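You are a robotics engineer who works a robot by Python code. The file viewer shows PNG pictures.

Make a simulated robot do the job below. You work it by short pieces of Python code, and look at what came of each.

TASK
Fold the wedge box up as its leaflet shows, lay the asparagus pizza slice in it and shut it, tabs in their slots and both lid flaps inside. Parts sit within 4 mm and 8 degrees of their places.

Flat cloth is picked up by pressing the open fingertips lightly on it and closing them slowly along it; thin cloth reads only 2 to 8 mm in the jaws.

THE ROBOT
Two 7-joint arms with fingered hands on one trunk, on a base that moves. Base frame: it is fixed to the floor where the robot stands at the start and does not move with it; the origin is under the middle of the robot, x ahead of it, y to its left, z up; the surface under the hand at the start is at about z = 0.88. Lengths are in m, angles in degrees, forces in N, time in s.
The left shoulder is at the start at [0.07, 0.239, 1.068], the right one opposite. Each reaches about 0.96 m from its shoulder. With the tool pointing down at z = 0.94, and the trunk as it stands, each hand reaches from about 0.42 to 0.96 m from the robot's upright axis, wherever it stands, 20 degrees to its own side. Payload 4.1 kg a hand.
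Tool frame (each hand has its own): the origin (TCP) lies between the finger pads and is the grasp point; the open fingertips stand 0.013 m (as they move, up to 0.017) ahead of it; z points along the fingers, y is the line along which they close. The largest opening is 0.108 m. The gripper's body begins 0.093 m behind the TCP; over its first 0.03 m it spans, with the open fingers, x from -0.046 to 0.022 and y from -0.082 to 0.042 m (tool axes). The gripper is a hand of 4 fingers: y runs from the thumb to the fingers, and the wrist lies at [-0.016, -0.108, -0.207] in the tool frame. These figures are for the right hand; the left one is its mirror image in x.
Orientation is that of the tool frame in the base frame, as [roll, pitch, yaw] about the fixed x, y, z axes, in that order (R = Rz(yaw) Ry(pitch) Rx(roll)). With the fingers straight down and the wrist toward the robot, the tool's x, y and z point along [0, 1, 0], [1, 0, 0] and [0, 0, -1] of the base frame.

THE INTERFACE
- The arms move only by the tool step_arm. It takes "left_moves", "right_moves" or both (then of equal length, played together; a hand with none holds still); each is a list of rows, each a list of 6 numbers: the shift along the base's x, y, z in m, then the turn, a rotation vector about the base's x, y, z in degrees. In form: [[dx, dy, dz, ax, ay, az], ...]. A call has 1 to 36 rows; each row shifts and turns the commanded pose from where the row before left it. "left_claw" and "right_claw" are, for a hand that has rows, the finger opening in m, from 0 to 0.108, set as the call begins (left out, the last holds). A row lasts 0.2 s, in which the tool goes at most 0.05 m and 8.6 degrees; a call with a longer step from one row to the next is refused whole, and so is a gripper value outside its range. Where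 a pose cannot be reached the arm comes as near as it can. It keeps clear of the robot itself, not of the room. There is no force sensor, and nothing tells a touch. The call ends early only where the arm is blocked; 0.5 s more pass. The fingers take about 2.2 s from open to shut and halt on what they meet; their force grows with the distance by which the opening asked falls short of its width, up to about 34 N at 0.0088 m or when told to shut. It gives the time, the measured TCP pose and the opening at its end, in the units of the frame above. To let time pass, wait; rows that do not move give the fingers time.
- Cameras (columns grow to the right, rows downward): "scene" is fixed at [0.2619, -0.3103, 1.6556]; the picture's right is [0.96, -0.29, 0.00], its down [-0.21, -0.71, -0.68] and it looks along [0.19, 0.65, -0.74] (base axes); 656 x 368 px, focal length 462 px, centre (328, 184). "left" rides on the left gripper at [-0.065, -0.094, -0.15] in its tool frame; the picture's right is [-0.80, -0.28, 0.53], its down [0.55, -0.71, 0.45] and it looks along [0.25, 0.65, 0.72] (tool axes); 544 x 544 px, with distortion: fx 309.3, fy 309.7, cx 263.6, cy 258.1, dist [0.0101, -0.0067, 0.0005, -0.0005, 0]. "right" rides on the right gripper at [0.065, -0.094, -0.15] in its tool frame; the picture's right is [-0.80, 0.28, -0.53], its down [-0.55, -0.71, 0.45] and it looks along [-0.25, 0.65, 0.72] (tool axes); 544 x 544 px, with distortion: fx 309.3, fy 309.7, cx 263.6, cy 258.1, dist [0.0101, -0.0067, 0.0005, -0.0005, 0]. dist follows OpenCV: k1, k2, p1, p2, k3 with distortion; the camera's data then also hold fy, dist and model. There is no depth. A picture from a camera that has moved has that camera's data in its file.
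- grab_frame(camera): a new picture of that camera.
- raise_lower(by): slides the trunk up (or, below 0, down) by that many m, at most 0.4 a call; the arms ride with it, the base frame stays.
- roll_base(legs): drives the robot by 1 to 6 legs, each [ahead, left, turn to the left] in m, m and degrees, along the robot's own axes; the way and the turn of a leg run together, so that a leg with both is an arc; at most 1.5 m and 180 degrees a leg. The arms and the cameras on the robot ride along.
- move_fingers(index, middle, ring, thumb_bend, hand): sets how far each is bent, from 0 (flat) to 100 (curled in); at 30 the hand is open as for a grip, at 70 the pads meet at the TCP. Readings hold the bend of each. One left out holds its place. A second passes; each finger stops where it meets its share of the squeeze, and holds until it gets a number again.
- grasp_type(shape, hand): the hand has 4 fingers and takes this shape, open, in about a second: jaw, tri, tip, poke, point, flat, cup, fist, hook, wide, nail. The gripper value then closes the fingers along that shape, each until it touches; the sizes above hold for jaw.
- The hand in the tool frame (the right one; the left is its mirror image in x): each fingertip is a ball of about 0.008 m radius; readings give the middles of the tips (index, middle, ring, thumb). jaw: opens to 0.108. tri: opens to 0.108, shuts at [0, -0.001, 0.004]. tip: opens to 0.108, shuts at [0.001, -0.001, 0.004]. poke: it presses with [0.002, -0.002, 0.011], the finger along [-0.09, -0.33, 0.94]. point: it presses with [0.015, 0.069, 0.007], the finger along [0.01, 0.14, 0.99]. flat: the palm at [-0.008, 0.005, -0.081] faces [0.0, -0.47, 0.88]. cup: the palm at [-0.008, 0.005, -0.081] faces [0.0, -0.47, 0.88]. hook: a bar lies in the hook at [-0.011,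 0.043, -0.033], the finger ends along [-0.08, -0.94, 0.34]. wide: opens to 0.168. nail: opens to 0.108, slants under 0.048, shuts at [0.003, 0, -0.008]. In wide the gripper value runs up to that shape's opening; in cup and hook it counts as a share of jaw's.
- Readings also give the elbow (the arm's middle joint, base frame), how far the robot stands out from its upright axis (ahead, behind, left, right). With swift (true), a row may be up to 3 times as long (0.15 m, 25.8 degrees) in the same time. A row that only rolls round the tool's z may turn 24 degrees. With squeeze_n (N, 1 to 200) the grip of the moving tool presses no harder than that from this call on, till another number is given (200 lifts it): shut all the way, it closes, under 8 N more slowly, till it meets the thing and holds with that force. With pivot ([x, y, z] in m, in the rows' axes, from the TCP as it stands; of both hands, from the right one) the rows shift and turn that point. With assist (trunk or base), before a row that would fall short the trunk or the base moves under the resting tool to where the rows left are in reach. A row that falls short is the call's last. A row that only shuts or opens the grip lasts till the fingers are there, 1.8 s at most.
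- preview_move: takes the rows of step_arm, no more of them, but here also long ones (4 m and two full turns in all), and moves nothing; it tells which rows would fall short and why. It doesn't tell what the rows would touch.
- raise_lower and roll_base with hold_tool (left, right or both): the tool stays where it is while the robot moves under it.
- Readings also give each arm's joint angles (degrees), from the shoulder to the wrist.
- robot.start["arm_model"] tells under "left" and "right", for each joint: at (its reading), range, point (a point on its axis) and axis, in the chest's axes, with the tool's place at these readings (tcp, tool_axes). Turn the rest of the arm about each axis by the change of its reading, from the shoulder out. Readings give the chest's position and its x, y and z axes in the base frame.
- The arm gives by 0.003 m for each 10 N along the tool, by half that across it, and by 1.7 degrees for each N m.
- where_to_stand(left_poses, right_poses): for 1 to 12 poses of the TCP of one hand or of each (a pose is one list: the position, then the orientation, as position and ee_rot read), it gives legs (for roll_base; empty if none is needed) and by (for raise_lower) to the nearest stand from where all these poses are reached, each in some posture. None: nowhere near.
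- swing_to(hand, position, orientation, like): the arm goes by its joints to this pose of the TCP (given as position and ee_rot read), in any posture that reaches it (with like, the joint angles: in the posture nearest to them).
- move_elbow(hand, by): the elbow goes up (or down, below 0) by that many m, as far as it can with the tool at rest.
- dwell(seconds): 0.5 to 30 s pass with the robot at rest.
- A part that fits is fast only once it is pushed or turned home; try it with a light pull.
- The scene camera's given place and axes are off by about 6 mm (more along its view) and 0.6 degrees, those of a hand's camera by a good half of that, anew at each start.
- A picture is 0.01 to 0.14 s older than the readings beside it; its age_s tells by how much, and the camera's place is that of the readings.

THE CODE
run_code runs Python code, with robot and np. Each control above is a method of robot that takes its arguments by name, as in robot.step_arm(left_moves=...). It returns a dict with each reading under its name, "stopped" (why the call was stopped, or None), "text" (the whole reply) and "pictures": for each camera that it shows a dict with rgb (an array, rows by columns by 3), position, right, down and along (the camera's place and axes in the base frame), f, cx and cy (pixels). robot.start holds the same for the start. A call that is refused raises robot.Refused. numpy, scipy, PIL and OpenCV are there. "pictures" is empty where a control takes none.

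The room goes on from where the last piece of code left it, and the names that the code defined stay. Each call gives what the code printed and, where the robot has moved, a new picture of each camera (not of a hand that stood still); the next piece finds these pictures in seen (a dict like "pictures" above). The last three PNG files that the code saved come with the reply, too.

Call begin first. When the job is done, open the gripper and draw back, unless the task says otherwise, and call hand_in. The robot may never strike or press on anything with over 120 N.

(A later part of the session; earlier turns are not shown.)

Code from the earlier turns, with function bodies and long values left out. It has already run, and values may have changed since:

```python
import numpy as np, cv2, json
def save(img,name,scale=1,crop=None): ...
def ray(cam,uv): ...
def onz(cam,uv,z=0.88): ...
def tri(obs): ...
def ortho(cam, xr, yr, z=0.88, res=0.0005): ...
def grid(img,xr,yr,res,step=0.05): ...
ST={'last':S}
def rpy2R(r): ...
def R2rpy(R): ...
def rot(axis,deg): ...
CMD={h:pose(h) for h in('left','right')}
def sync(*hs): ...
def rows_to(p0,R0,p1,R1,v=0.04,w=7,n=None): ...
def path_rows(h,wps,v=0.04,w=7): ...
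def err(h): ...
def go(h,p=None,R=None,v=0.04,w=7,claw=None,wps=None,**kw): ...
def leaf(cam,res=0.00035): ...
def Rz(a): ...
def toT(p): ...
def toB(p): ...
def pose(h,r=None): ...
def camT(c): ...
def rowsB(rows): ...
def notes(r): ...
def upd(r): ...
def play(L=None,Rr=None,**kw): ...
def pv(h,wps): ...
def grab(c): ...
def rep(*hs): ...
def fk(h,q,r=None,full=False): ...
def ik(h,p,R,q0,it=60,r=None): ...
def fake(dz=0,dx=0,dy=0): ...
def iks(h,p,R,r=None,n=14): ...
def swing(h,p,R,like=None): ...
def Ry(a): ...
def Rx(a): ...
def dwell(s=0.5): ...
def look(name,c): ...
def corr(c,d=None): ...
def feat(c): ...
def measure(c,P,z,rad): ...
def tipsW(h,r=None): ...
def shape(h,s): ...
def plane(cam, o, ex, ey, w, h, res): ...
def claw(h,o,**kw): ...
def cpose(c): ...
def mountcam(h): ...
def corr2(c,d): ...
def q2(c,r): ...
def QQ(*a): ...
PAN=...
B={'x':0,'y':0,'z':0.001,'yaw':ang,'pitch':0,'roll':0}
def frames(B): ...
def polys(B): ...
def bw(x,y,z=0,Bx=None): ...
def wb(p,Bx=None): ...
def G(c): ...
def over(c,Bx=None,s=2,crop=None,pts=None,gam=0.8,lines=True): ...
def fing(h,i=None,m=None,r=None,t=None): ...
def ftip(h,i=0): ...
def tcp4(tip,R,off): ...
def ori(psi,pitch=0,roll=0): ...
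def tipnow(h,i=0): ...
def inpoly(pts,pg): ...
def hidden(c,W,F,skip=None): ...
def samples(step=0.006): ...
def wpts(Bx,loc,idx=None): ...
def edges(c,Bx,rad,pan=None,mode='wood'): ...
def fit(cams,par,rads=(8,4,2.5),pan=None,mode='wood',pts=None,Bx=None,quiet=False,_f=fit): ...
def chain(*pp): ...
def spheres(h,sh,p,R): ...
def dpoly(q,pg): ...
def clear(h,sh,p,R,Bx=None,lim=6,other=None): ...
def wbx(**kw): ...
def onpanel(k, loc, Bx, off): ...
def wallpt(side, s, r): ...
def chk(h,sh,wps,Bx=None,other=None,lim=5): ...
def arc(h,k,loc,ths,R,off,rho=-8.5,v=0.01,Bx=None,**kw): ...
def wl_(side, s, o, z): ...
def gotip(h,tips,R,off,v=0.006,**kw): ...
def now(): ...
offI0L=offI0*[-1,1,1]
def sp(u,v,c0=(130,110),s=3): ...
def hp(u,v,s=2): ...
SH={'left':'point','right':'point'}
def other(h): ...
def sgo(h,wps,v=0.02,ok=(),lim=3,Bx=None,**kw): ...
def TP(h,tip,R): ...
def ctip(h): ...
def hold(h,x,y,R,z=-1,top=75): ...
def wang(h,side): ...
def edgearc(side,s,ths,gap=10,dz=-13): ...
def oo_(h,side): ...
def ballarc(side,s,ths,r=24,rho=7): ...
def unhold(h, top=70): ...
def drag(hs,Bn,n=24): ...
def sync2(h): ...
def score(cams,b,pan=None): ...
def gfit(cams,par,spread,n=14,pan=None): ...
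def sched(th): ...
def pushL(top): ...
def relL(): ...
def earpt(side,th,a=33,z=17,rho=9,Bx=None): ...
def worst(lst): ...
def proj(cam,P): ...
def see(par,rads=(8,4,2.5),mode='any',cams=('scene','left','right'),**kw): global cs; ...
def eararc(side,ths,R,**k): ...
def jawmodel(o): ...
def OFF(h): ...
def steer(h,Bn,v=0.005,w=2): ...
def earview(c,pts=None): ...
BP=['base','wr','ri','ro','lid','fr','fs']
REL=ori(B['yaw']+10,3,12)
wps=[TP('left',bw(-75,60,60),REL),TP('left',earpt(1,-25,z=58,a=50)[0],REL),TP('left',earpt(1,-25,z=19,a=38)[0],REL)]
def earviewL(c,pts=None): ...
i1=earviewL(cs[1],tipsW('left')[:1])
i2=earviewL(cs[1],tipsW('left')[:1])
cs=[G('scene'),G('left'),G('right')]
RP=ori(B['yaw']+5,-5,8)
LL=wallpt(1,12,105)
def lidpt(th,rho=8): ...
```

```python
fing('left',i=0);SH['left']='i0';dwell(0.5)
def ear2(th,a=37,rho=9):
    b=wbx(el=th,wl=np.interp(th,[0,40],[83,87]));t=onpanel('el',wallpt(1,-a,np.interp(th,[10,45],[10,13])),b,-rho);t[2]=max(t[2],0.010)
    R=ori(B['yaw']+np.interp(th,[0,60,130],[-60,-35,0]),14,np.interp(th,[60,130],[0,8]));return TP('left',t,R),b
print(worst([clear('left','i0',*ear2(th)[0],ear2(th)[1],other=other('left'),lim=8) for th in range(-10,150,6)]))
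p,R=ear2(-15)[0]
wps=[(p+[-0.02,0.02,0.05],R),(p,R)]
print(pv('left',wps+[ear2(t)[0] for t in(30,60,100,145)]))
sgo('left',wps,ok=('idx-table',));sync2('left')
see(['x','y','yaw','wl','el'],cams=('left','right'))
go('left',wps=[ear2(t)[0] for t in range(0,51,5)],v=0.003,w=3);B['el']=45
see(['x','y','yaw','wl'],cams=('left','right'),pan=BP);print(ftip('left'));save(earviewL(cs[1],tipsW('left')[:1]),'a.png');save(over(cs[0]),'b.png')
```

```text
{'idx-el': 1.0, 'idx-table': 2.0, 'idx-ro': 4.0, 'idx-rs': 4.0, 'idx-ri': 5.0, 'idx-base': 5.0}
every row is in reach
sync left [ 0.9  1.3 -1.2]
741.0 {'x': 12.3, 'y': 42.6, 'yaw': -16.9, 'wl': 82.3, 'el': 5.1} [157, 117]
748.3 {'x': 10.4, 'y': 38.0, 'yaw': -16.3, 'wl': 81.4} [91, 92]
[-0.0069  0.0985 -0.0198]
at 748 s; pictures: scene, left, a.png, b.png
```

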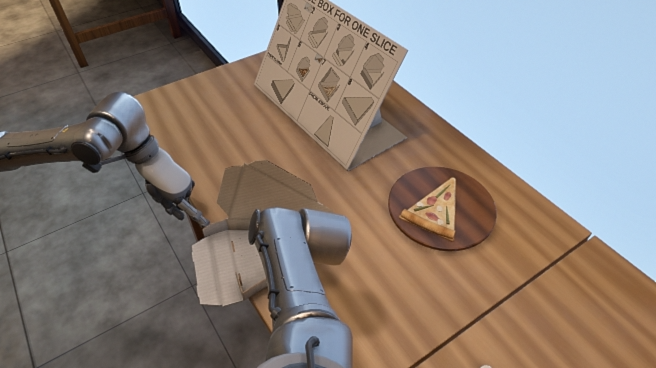

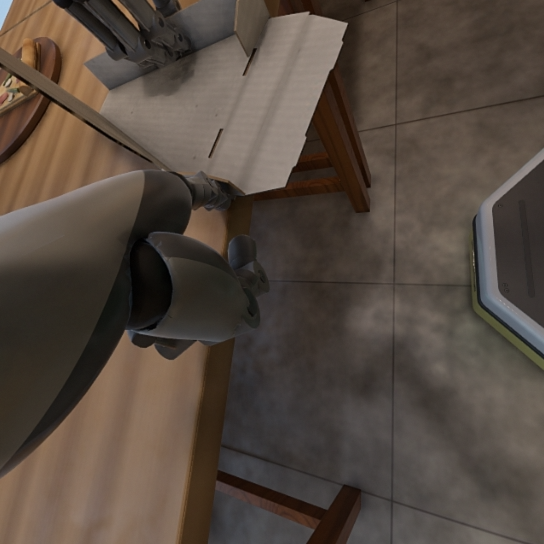

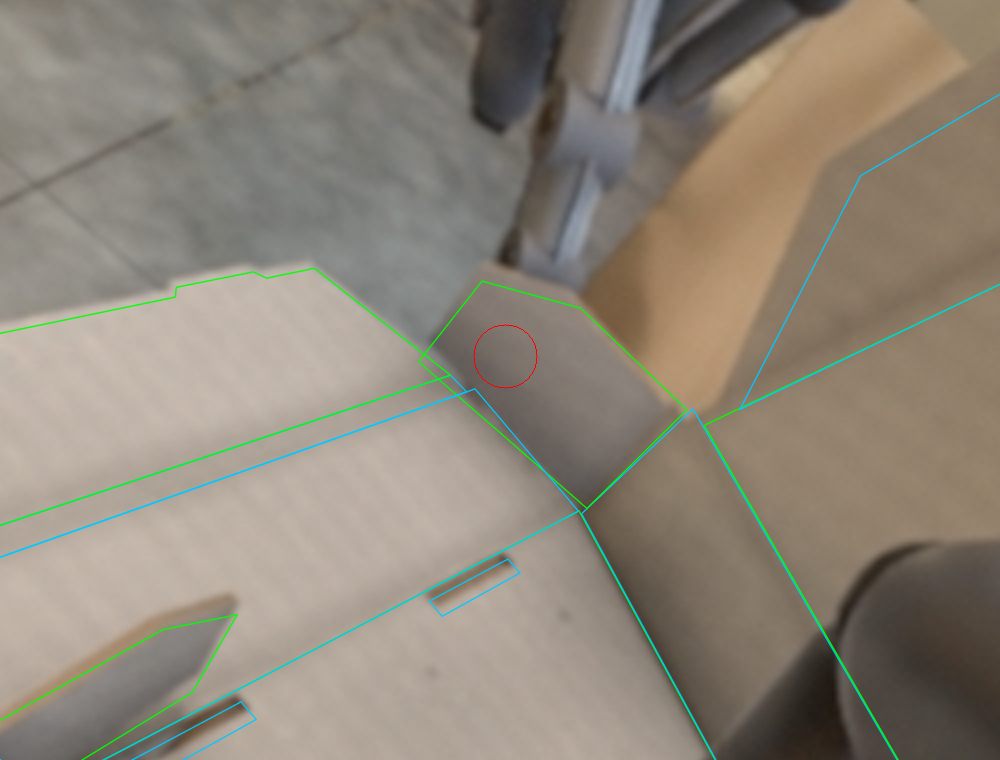

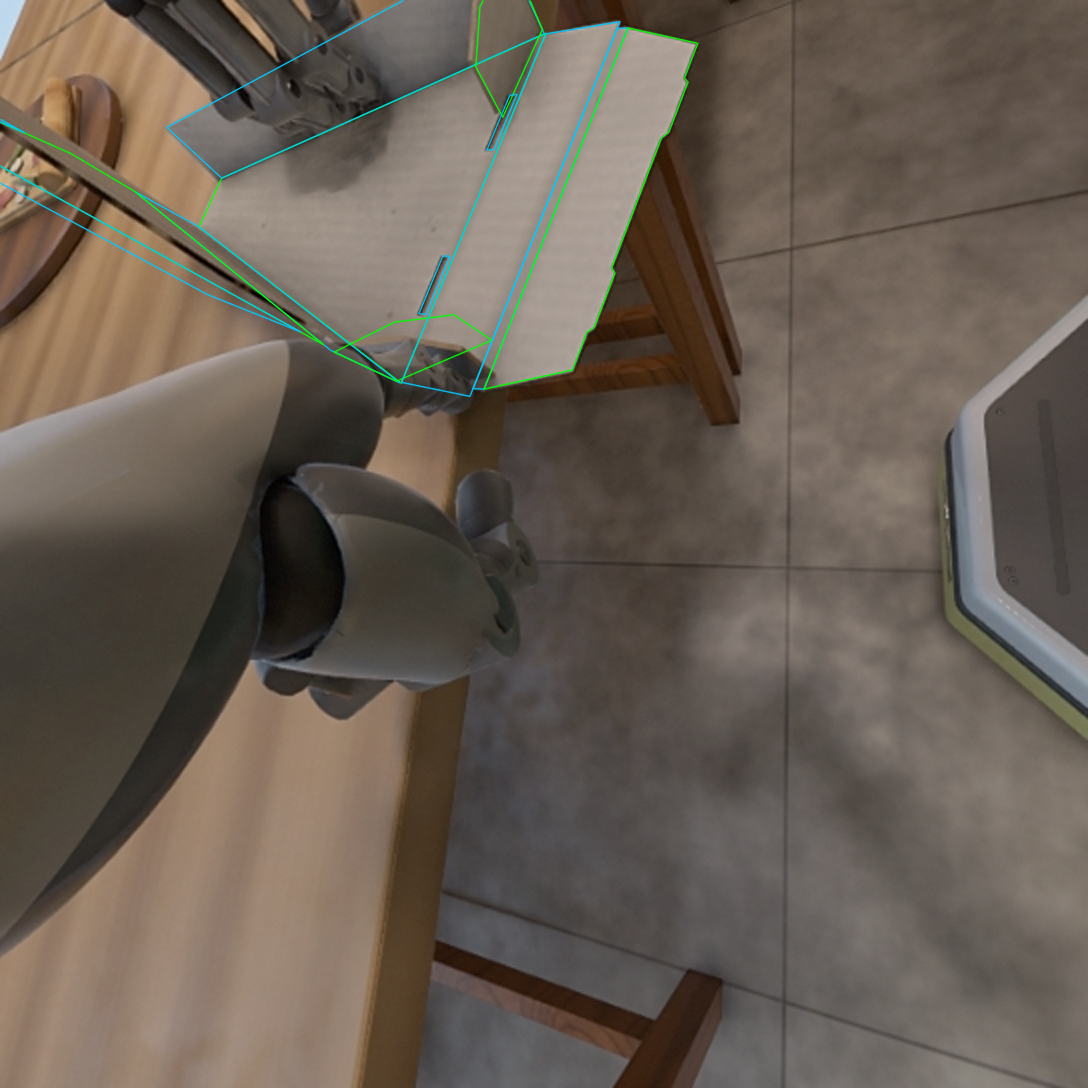

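```python
print(wb(tipnow('left')),wb(ctip('left')),err('left'),tipnow('left'))
B['el']=28;B['wl']=87
fit(cs,['wl','lid'],mode='any',rads=(8,4,2.5),pan=['lid','fr','fs'])
a=over(cs[0],s=6,crop=(160,140,280,230),lines=False,gam=0.6);b=over(cs[1],s=8,crop=(210,90,320,180),lines=False,gam=0.7)
save(a,'a.png');save(b,'b.png');save(over(cs[1],s=8,crop=(210,90,320,180),gam=0.7,pts=[tipnow('left')]),'c.png')
```

```text
[-36.8  90.4   9. ] [-33.8  79.8  15.2] (array([-0.7,  0.6,  0.6]), array([0.1, 0.2, 0.2])) [0.0004 0.1351 0.009 ]
{'wl': 81.9, 'lid': 8.0} [33, 0]
at 748 s; pictures: a.png, b.png, c.png
```

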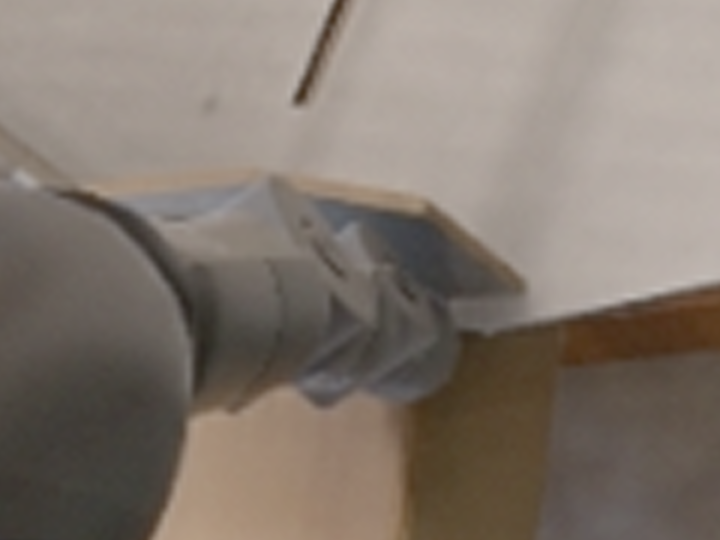

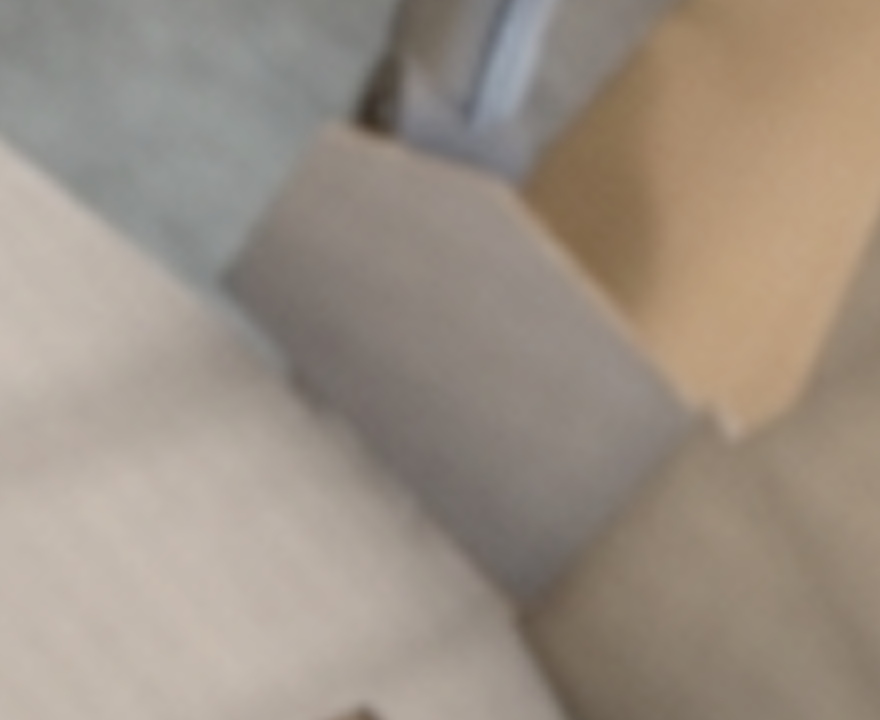

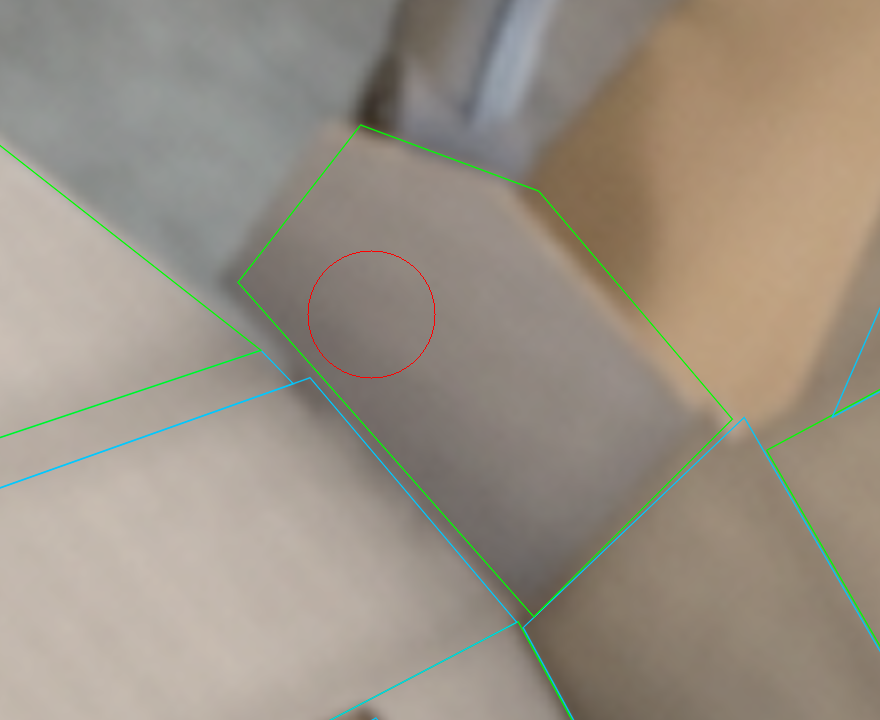

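```python
B.update(wl=88,lid=1)
def ear3(th,dz=0.006):
    (p,R),b=ear2(th);return (p+[0,0,dz],R)
for ths in([50,55,60,65],[70,75,80,85],[90,95,100,105,110]):
    go('left',wps=[ear3(t) for t in ths],v=0.003,w=3);B['el']=ths[-1]-15
    see(['x','y','yaw'],cams=('left','right'),pan=['base','wr','ri','ro']);t=wb(tipnow('left'));print(t,wb(ctip('left')),ftip('left'))
    im=earviewL(cs[1],tipsW('left')[:1])
    if np.linalg.norm(tipnow('left')-ctip('left'))>0.016 or abs(B['yaw']+16.5)>4: break
save(im,'a.png')
```

```text
751.9 {'x': 9.7, 'y': 39.5, 'yaw': -17.4} [89, 89]
[-33.7  68.   19.5] [-31.2  63.6  21.6] [-0.0095  0.1013 -0.0248]
754.8 {'x': 11.4, 'y': 41.0, 'yaw': -18.4} [88, 83]
[-25.9  53.3  20.1] [-24.2  53.2  21.9] [-0.0124  0.104  -0.0258]
757.3 {'x': 13.4, 'y': 42.2, 'yaw': -19.4} [67, 64]
[-6.4 44.2 23.9] [-9.4 46.7 22. ] [-0.0147  0.1071 -0.0299]
at 757 s; pictures: scene, left, a.png
```

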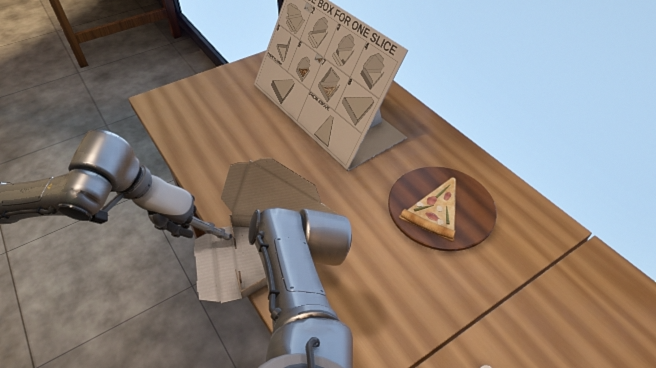

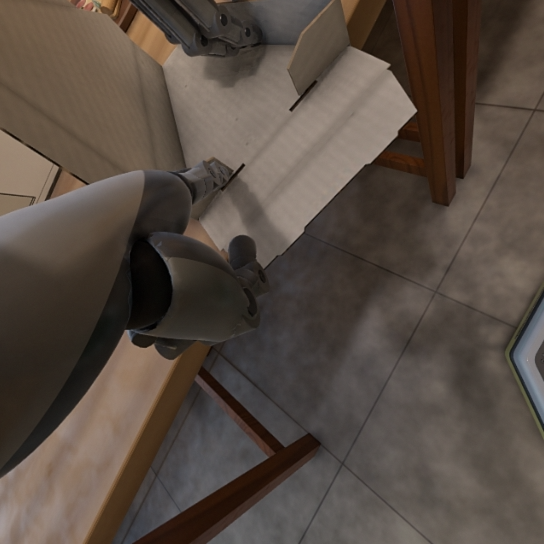

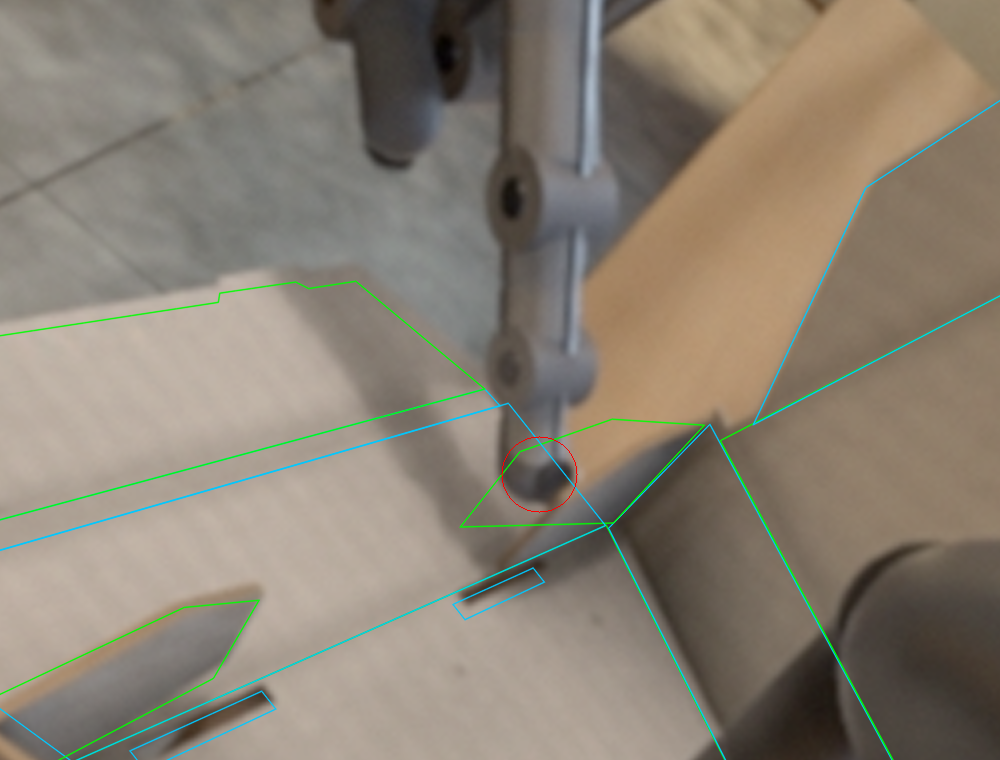

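```python
def ear4(th,a=33,z=0.014):
    (p,R),b=ear2(th,a);t=p+R@offI0L;t[2]=z;return TP('left',t,R)
go('left',wps=[ear4(95,37,0.021),ear4(75,37,0.02),ear4(55,37,0.02)],v=0.004,w=4)
B['el']=60;see(['x','y','yaw'],cams=('left','right'),pan=['base','wr','ri','ro']);i1=earviewL(cs[1],tipsW('left')[:1])
go('left',wps=[ear4(55,33,0.016)]+[ear4(t,33,0.016) for t in range(65,151,8)],v=0.004,w=4)
B['el']=140;see(['x','y','yaw'],cams=('left','right'),pan=['base','wr','ri','ro']);i2=earviewL(cs[1],tipsW('left')[:1]);print(wb(tipnow('left')),wb(ctip('left')),ftip('left'))
save(i1,'a.png');save(i2,'b.png')
```

```text
763.2 {'x': 13.5, 'y': 43.3, 'yaw': -19.9} [84, 87]
770.3 {'x': 19.5, 'y': 45.8, 'yaw': -22.9} [70, 83]
[11.6 44.3 20.8] [ 5.9 49.8 16. ] [-0.0153  0.1096 -0.0339]
at 770 s; pictures: scene, left, a.png, b.png
```

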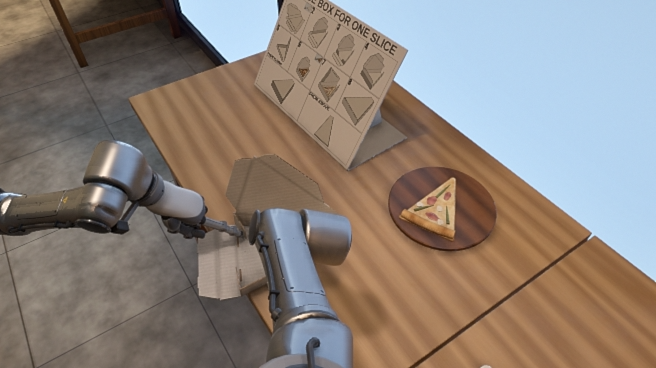

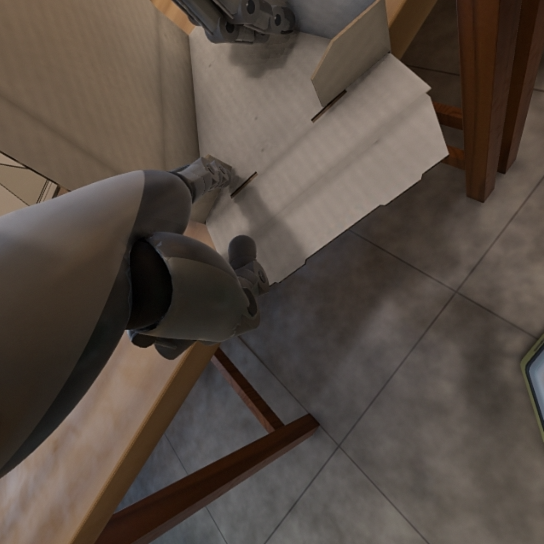

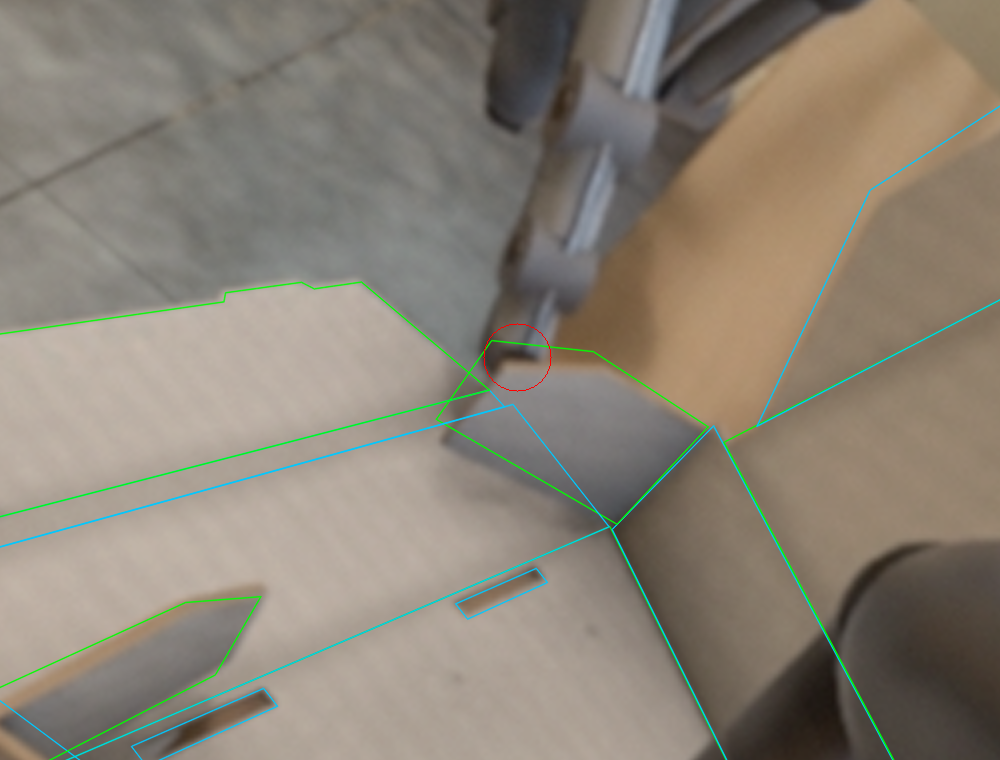

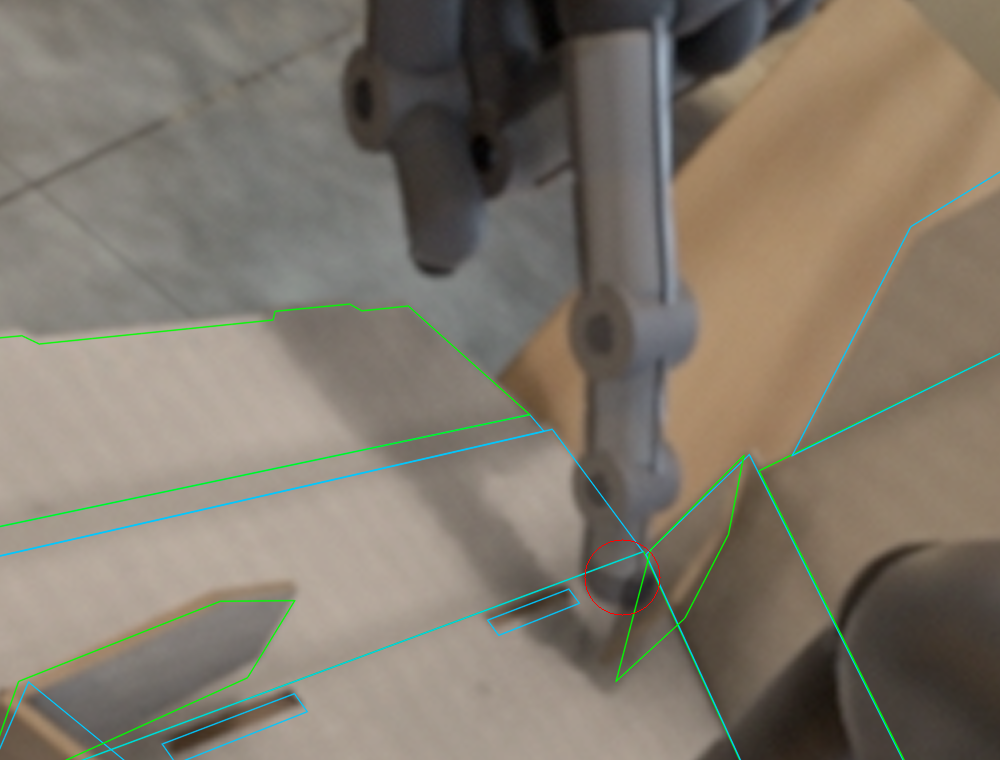

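```python
go('left',wps=[ear4(t,31,0.013) for t in(148,153)],v=0.003,w=4)
B['el']=143;see(['x','y','yaw'],cams=('left','right'),pan=['base','wr','ri','ro']);i1=earviewL(cs[1],tipsW('left')[:1]);print(wb(tipnow('left')),ftip('left'))
RL_=CMD['left'][1]
gotip('left',[bw(0,50,13),bw(-15,50,13),bw(-35,50,14),bw(-45,50,22)],RL_,offI0L,v=0.004)
go('left',wps=[TP('left',bw(-60,40,70),ori(B['yaw']-5,5))],v=0.015)
B.update(el=105,wl=84,lid=0)
see(['x','y','yaw'],pan=['base','ri','ro']);see(['wl','lid','el','er','wr'],rads=(8,4,2.5))
save(i1,'a.png');save(over(cs[2],crop=(60,40,380,280),s=3),'b.png');save(over(cs[1]),'c.png')
```

```text
773.4 {'x': 30.1, 'y': 47.3, 'yaw': -26.1} [18, 29]
[ 8.1 55.1 18.7] [-0.0059  0.1084 -0.0337]
779.0 {'x': 15.8, 'y': 46.0, 'yaw': -22.2} [53, 56, 54]
779.0 {'wl': 78.9, 'lid': 2.5, 'el': 115.3, 'er': 108.4, 'wr': 84.4} [92, 186, 105]
at 779 s; pictures: scene, left, a.png, b.png, c.png
```

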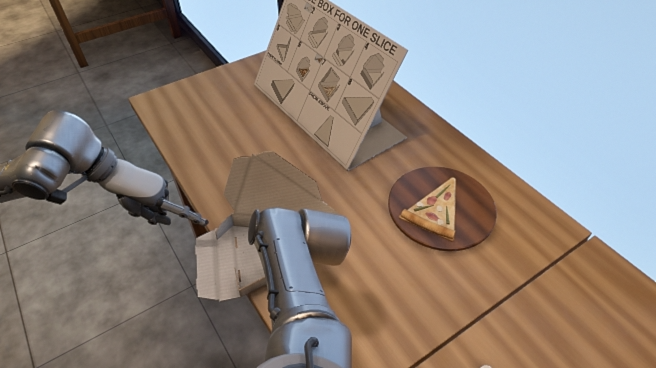

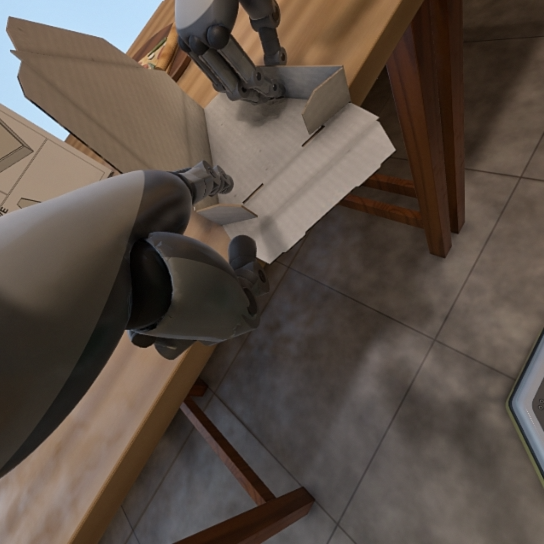

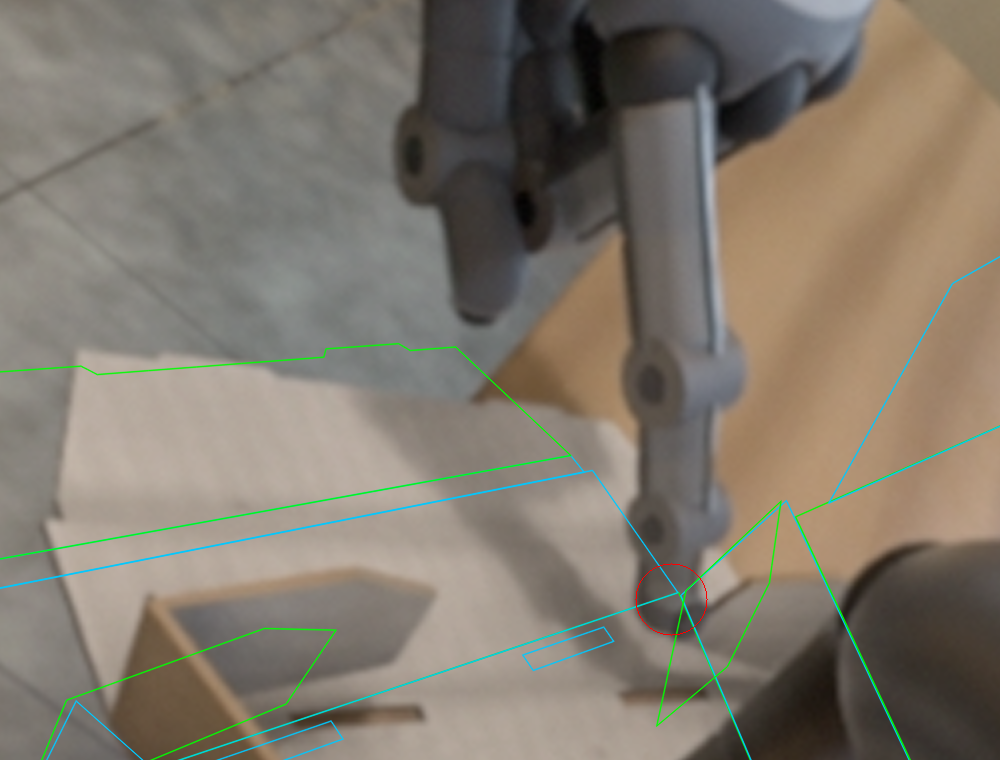

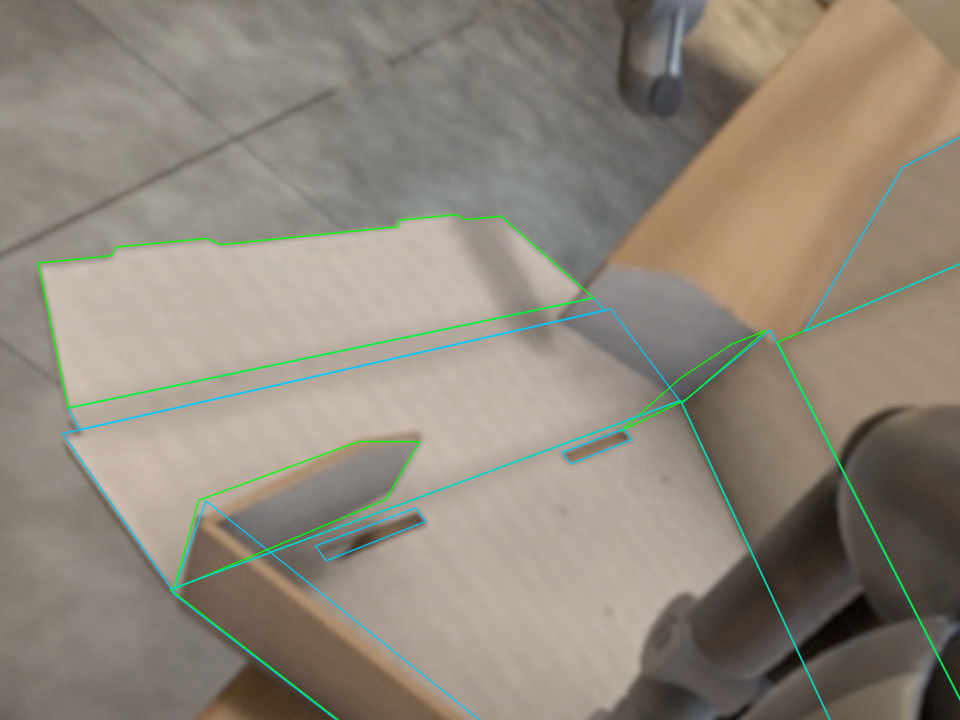

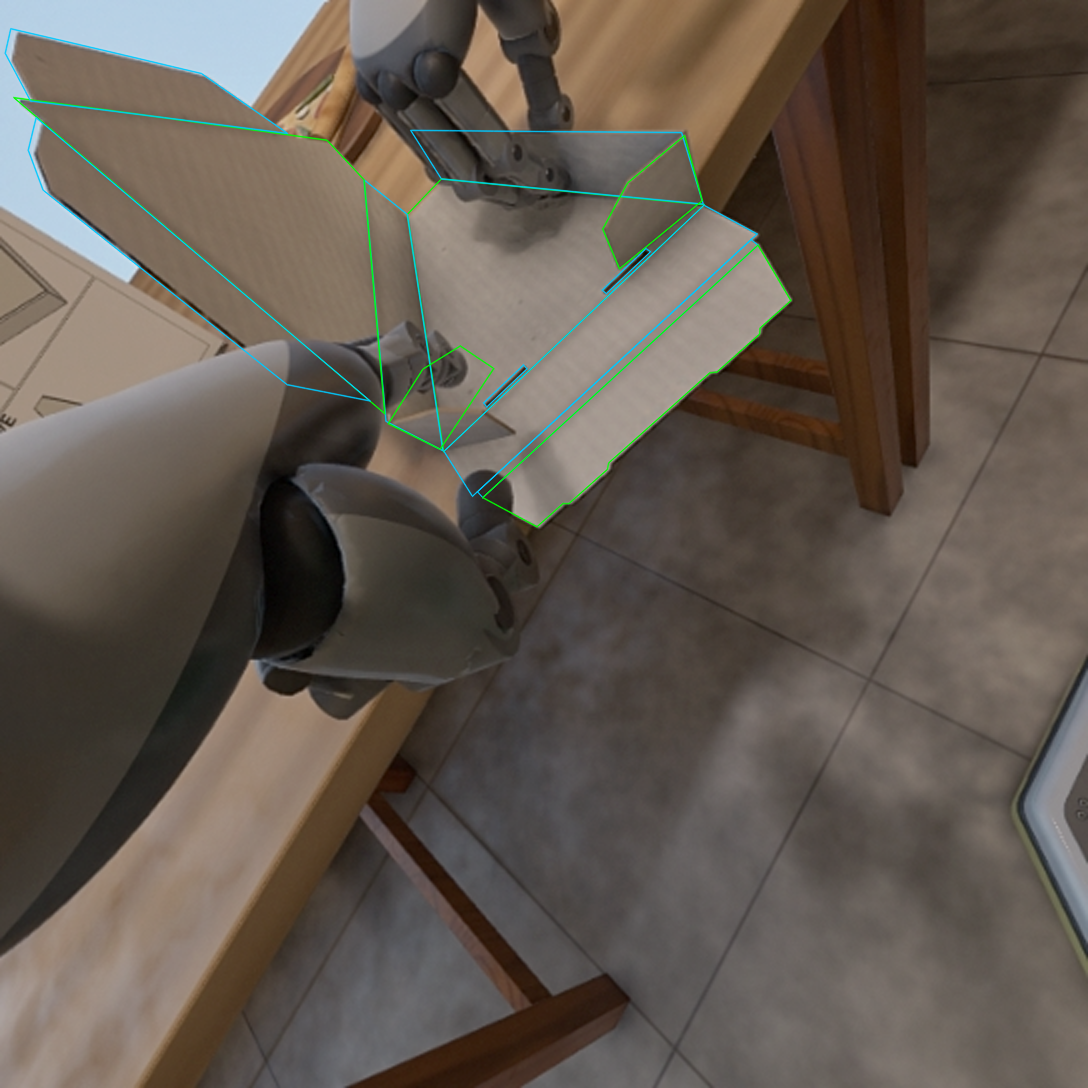

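```python
B.update(el=55,wl=80,lid=1)
p,R=CMD['right'];go('right',p,rot(R[:,0],-8)@R if (rot(R[:,0],-8)@R)[2,1]<0 else rot(R[:,0],8)@R,w=2,claw=0.0,squeeze_n=28);dwell(0.5);rep('right');print(ST['last']['right_fingertips'])
shape('left','point');SH['left']='point';sync2('left')
cs=[G('scene'),G('left'),G('right')]
gfit(cs,['x','y','yaw'],dict(x=0.005,y=0.005,yaw=3),n=4)
fit(cs,['wl','lid','el','er','wr'],mode='any',rads=(10,5,2.5))
save(over(cs[2],crop=(60,40,380,280),s=3),'b.png');save(over(cs[1]),'c.png')
```

```text
right [ 78.1 -33.   14.6] [-172.    -0.2 -176.1] open 0.0 err [1.2 0.6 0.6] [-0.   0.2 -0.1] q [70.0, 33.3, -93.2, 89.7, 90.4, -38.1, -29.2]
[[0.007, -0.0009, 0.0004], [-0.013, -0.0008, 0.0024], [-0.0276, -0.0028, -0.0008], [0.0004, -0.0138, 0.0038]]
sync left [-2.5 -2.1  2. ]
{'x': 13.3, 'y': 41.7, 'yaw': -19.9} [127, 151, 113]
{'wl': 83.4, 'lid': -2.4, 'el': 66.3, 'er': 109.1, 'wr': 91.1} [132, 191, 132]
at 782 s; pictures: scene, right, left, b.png, c.png
```

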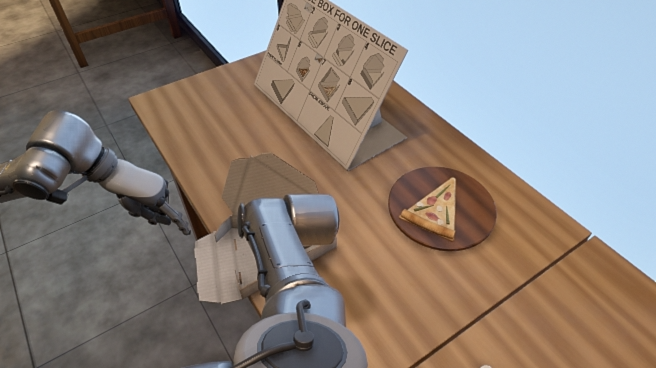

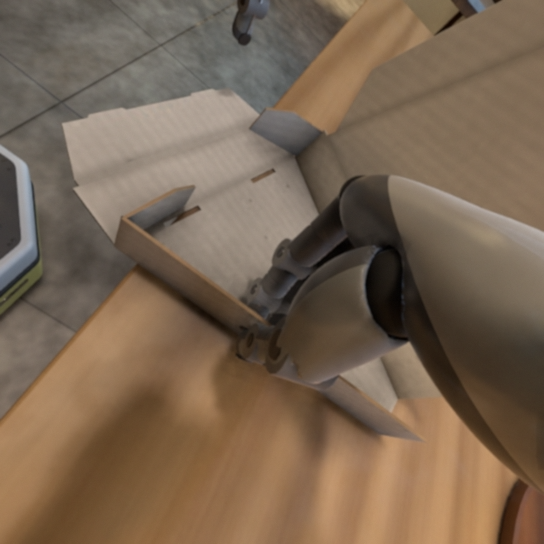

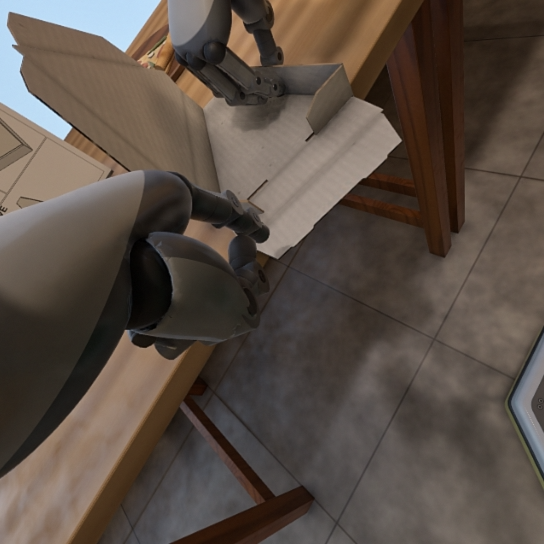

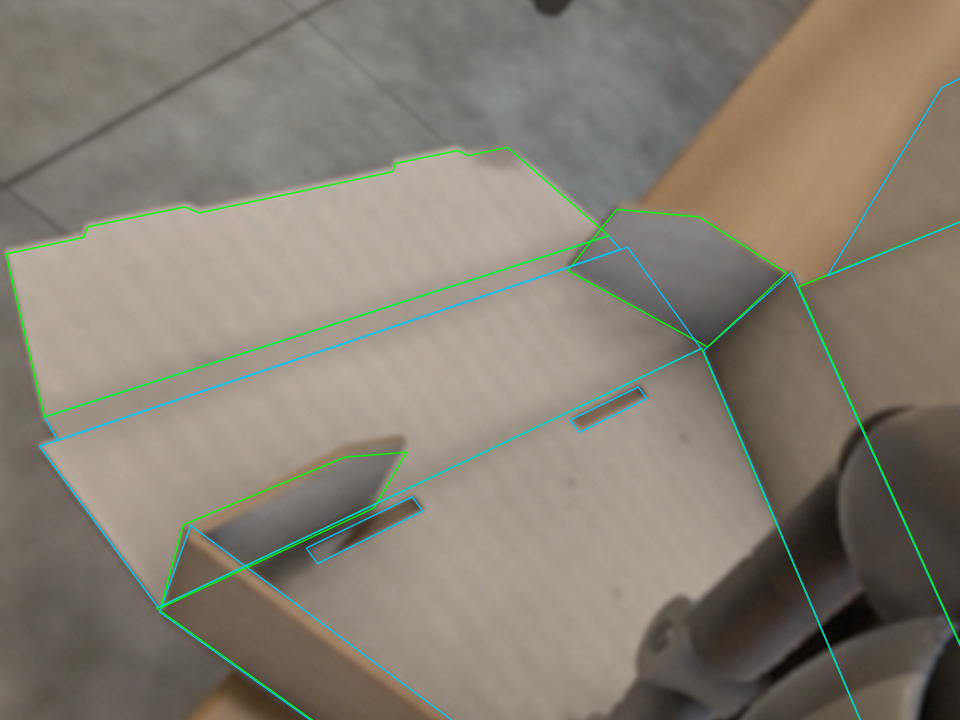

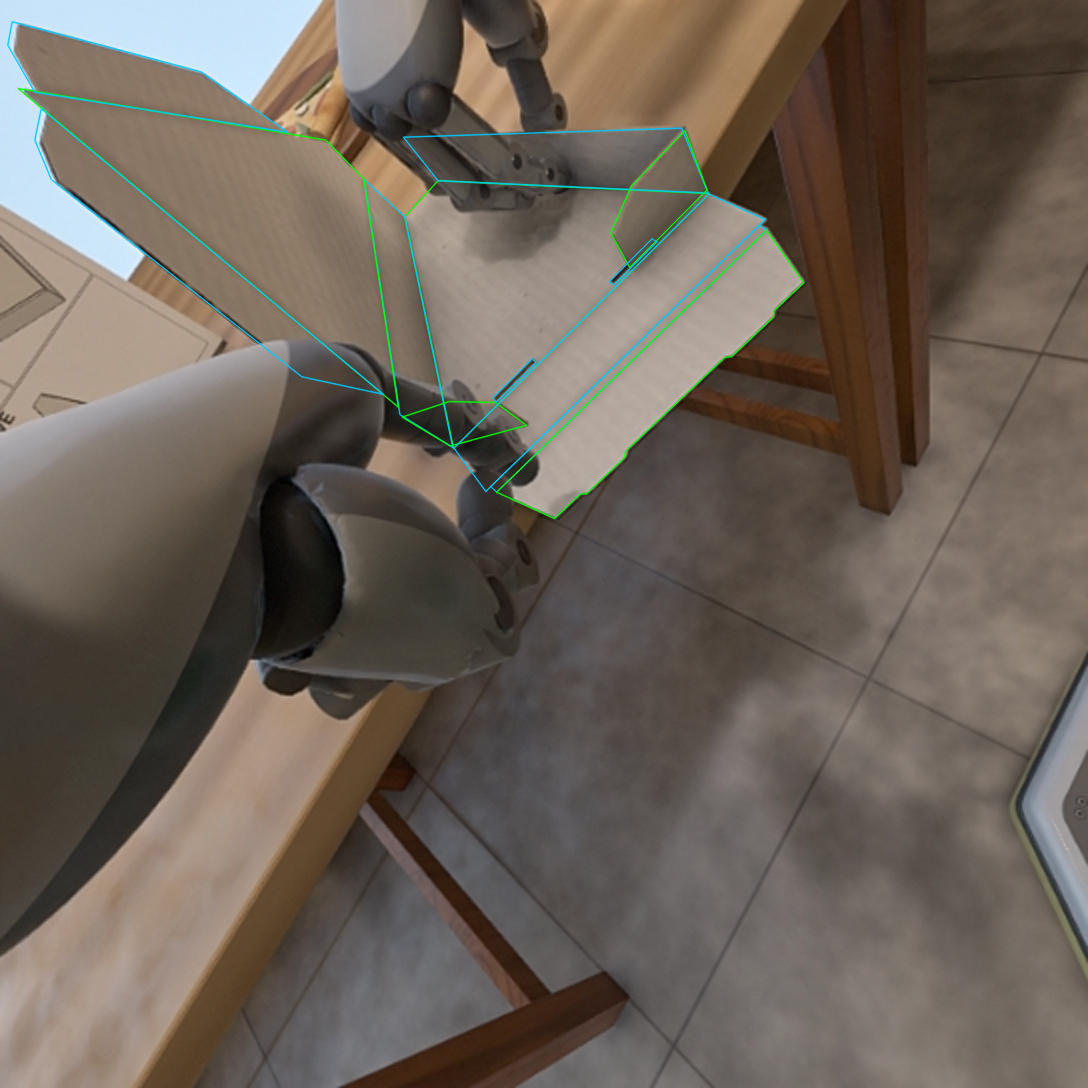

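```python
import inspect
print(now())
rep()
print(B,SH)
cs=[G('scene'),G('left'),G('right')]
save(over(cs[0],B,1) if False else cs[0]['rgb'],'s.png',2)
save(cs[1]['rgb'],'l.png',1.5)
save(cs[2]['rgb'],'r.png',1.5)
```

```text
782.2
left [-93.6 175.1  53.4] [-174.6    0.    59. ] open 0.0 err [0.  1.2 0.2] [-0. -0. -0.] q [-2.7, 28.4, -28.9, 135.8, 18.9, -85.3, 12.0]
right [ 78.4 -33.   14.6] [-172.1   -0.2 -176.1] open 0.0 err [1.5 0.6 0.6] [ 0.1  0.2 -0.1] q [70.0, 33.3, -93.2, 89.7, 90.3, -38.1, -29.1]
{'x': 0.013273938683956744, 'y': 0.04165062343125738, 'z': 0.001, 'yaw': -19.892153179936663, 'pitch': 0, 'roll': 0, 'wr': 91.11763001993572, 'er': 109.0915208254321, 'wl': 83.39807083141716, 'el': 66.28587856686292, 'lid': -2.390704692385902, 'fs': 0, 'fr': 0, 'ro': 0, 'rs': 0, 'ri': 0} {'left': 'point', 'right': 'jaw0'}
at 782 s; pictures: s.png, l.png, r.png
```

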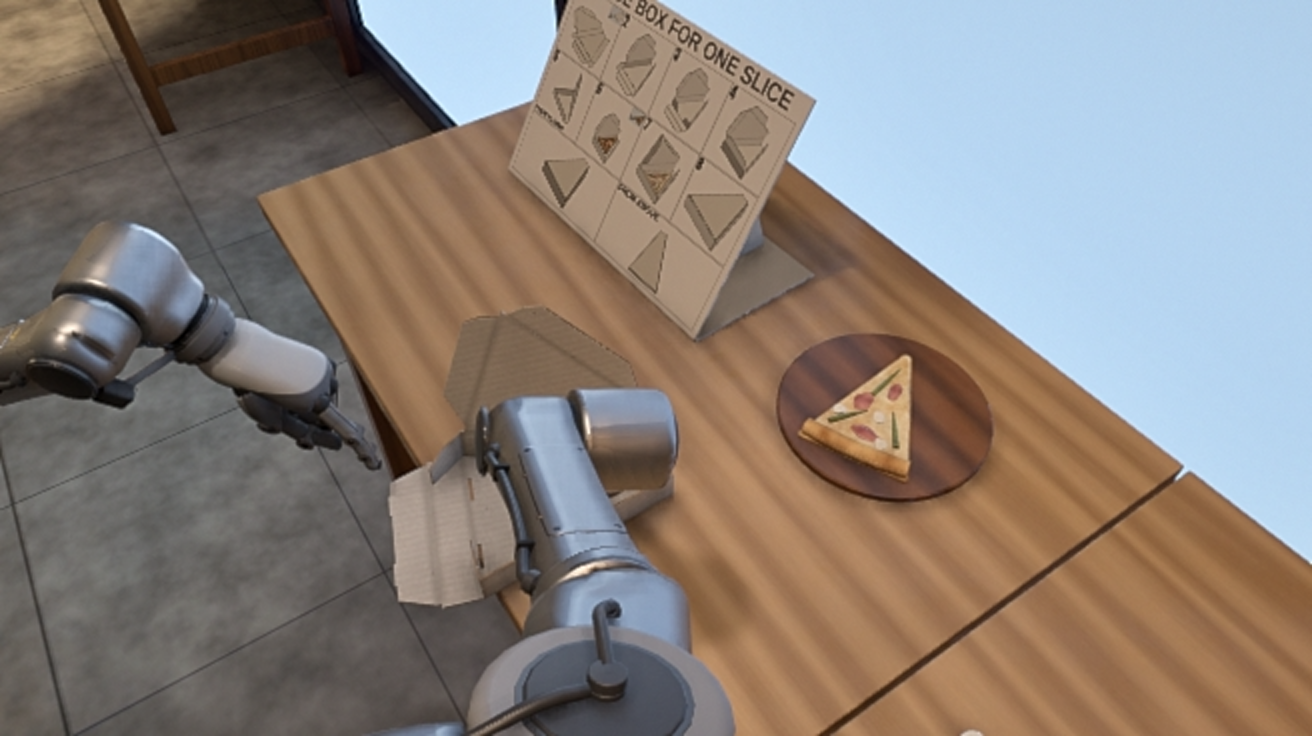

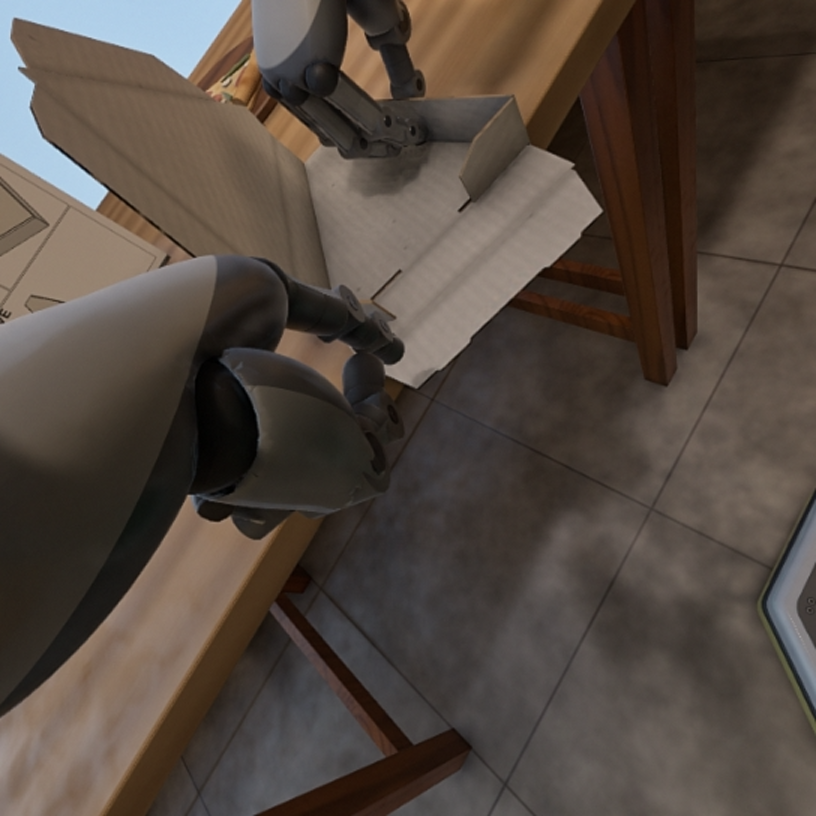

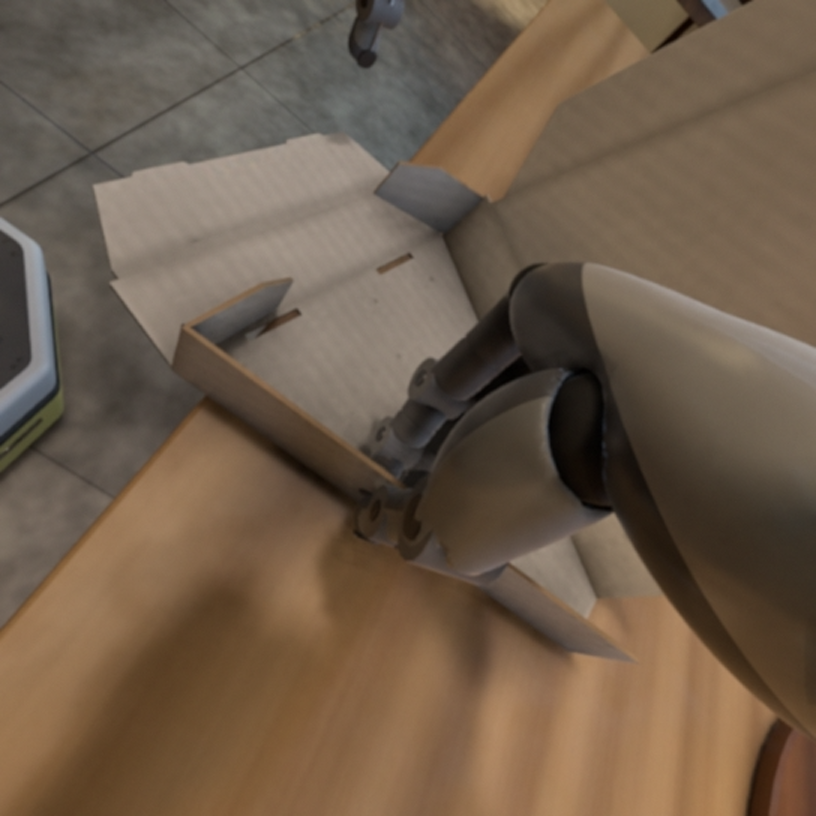

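```python
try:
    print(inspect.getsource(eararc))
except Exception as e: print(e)
import dis
see(['x','y','yaw','wl','el','lid'])
print(B)
for th in [40,60,80,100,120,140,150]:
    print(th, np.round(earpt(1,th,a=36,z=19)*1000,1), np.round(wb(earpt(1,th,a=36,z=19)),1))
save(over(cs[2],B,1.5),'r.png',1)
save(over(cs[1],B,1.5),'l.png',1)
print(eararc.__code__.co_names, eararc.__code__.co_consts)
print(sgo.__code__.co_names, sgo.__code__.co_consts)
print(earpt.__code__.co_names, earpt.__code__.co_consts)
for k in PAN: print(k,PAN[k])
```

```text
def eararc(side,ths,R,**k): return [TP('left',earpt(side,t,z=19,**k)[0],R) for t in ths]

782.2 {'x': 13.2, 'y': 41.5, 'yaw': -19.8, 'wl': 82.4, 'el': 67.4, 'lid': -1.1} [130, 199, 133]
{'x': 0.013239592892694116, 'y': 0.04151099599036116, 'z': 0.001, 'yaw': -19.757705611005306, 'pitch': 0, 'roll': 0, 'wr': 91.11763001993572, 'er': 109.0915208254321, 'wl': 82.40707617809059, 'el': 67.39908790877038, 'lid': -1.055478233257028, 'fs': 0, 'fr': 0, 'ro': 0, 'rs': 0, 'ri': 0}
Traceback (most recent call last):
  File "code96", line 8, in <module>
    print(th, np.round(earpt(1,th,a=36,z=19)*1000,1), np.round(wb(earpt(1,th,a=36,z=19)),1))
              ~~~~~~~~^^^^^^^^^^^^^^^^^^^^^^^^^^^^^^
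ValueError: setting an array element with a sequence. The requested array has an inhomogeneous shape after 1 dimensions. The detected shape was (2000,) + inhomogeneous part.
at 782 s; pictures: none, as the robot has not moved
```

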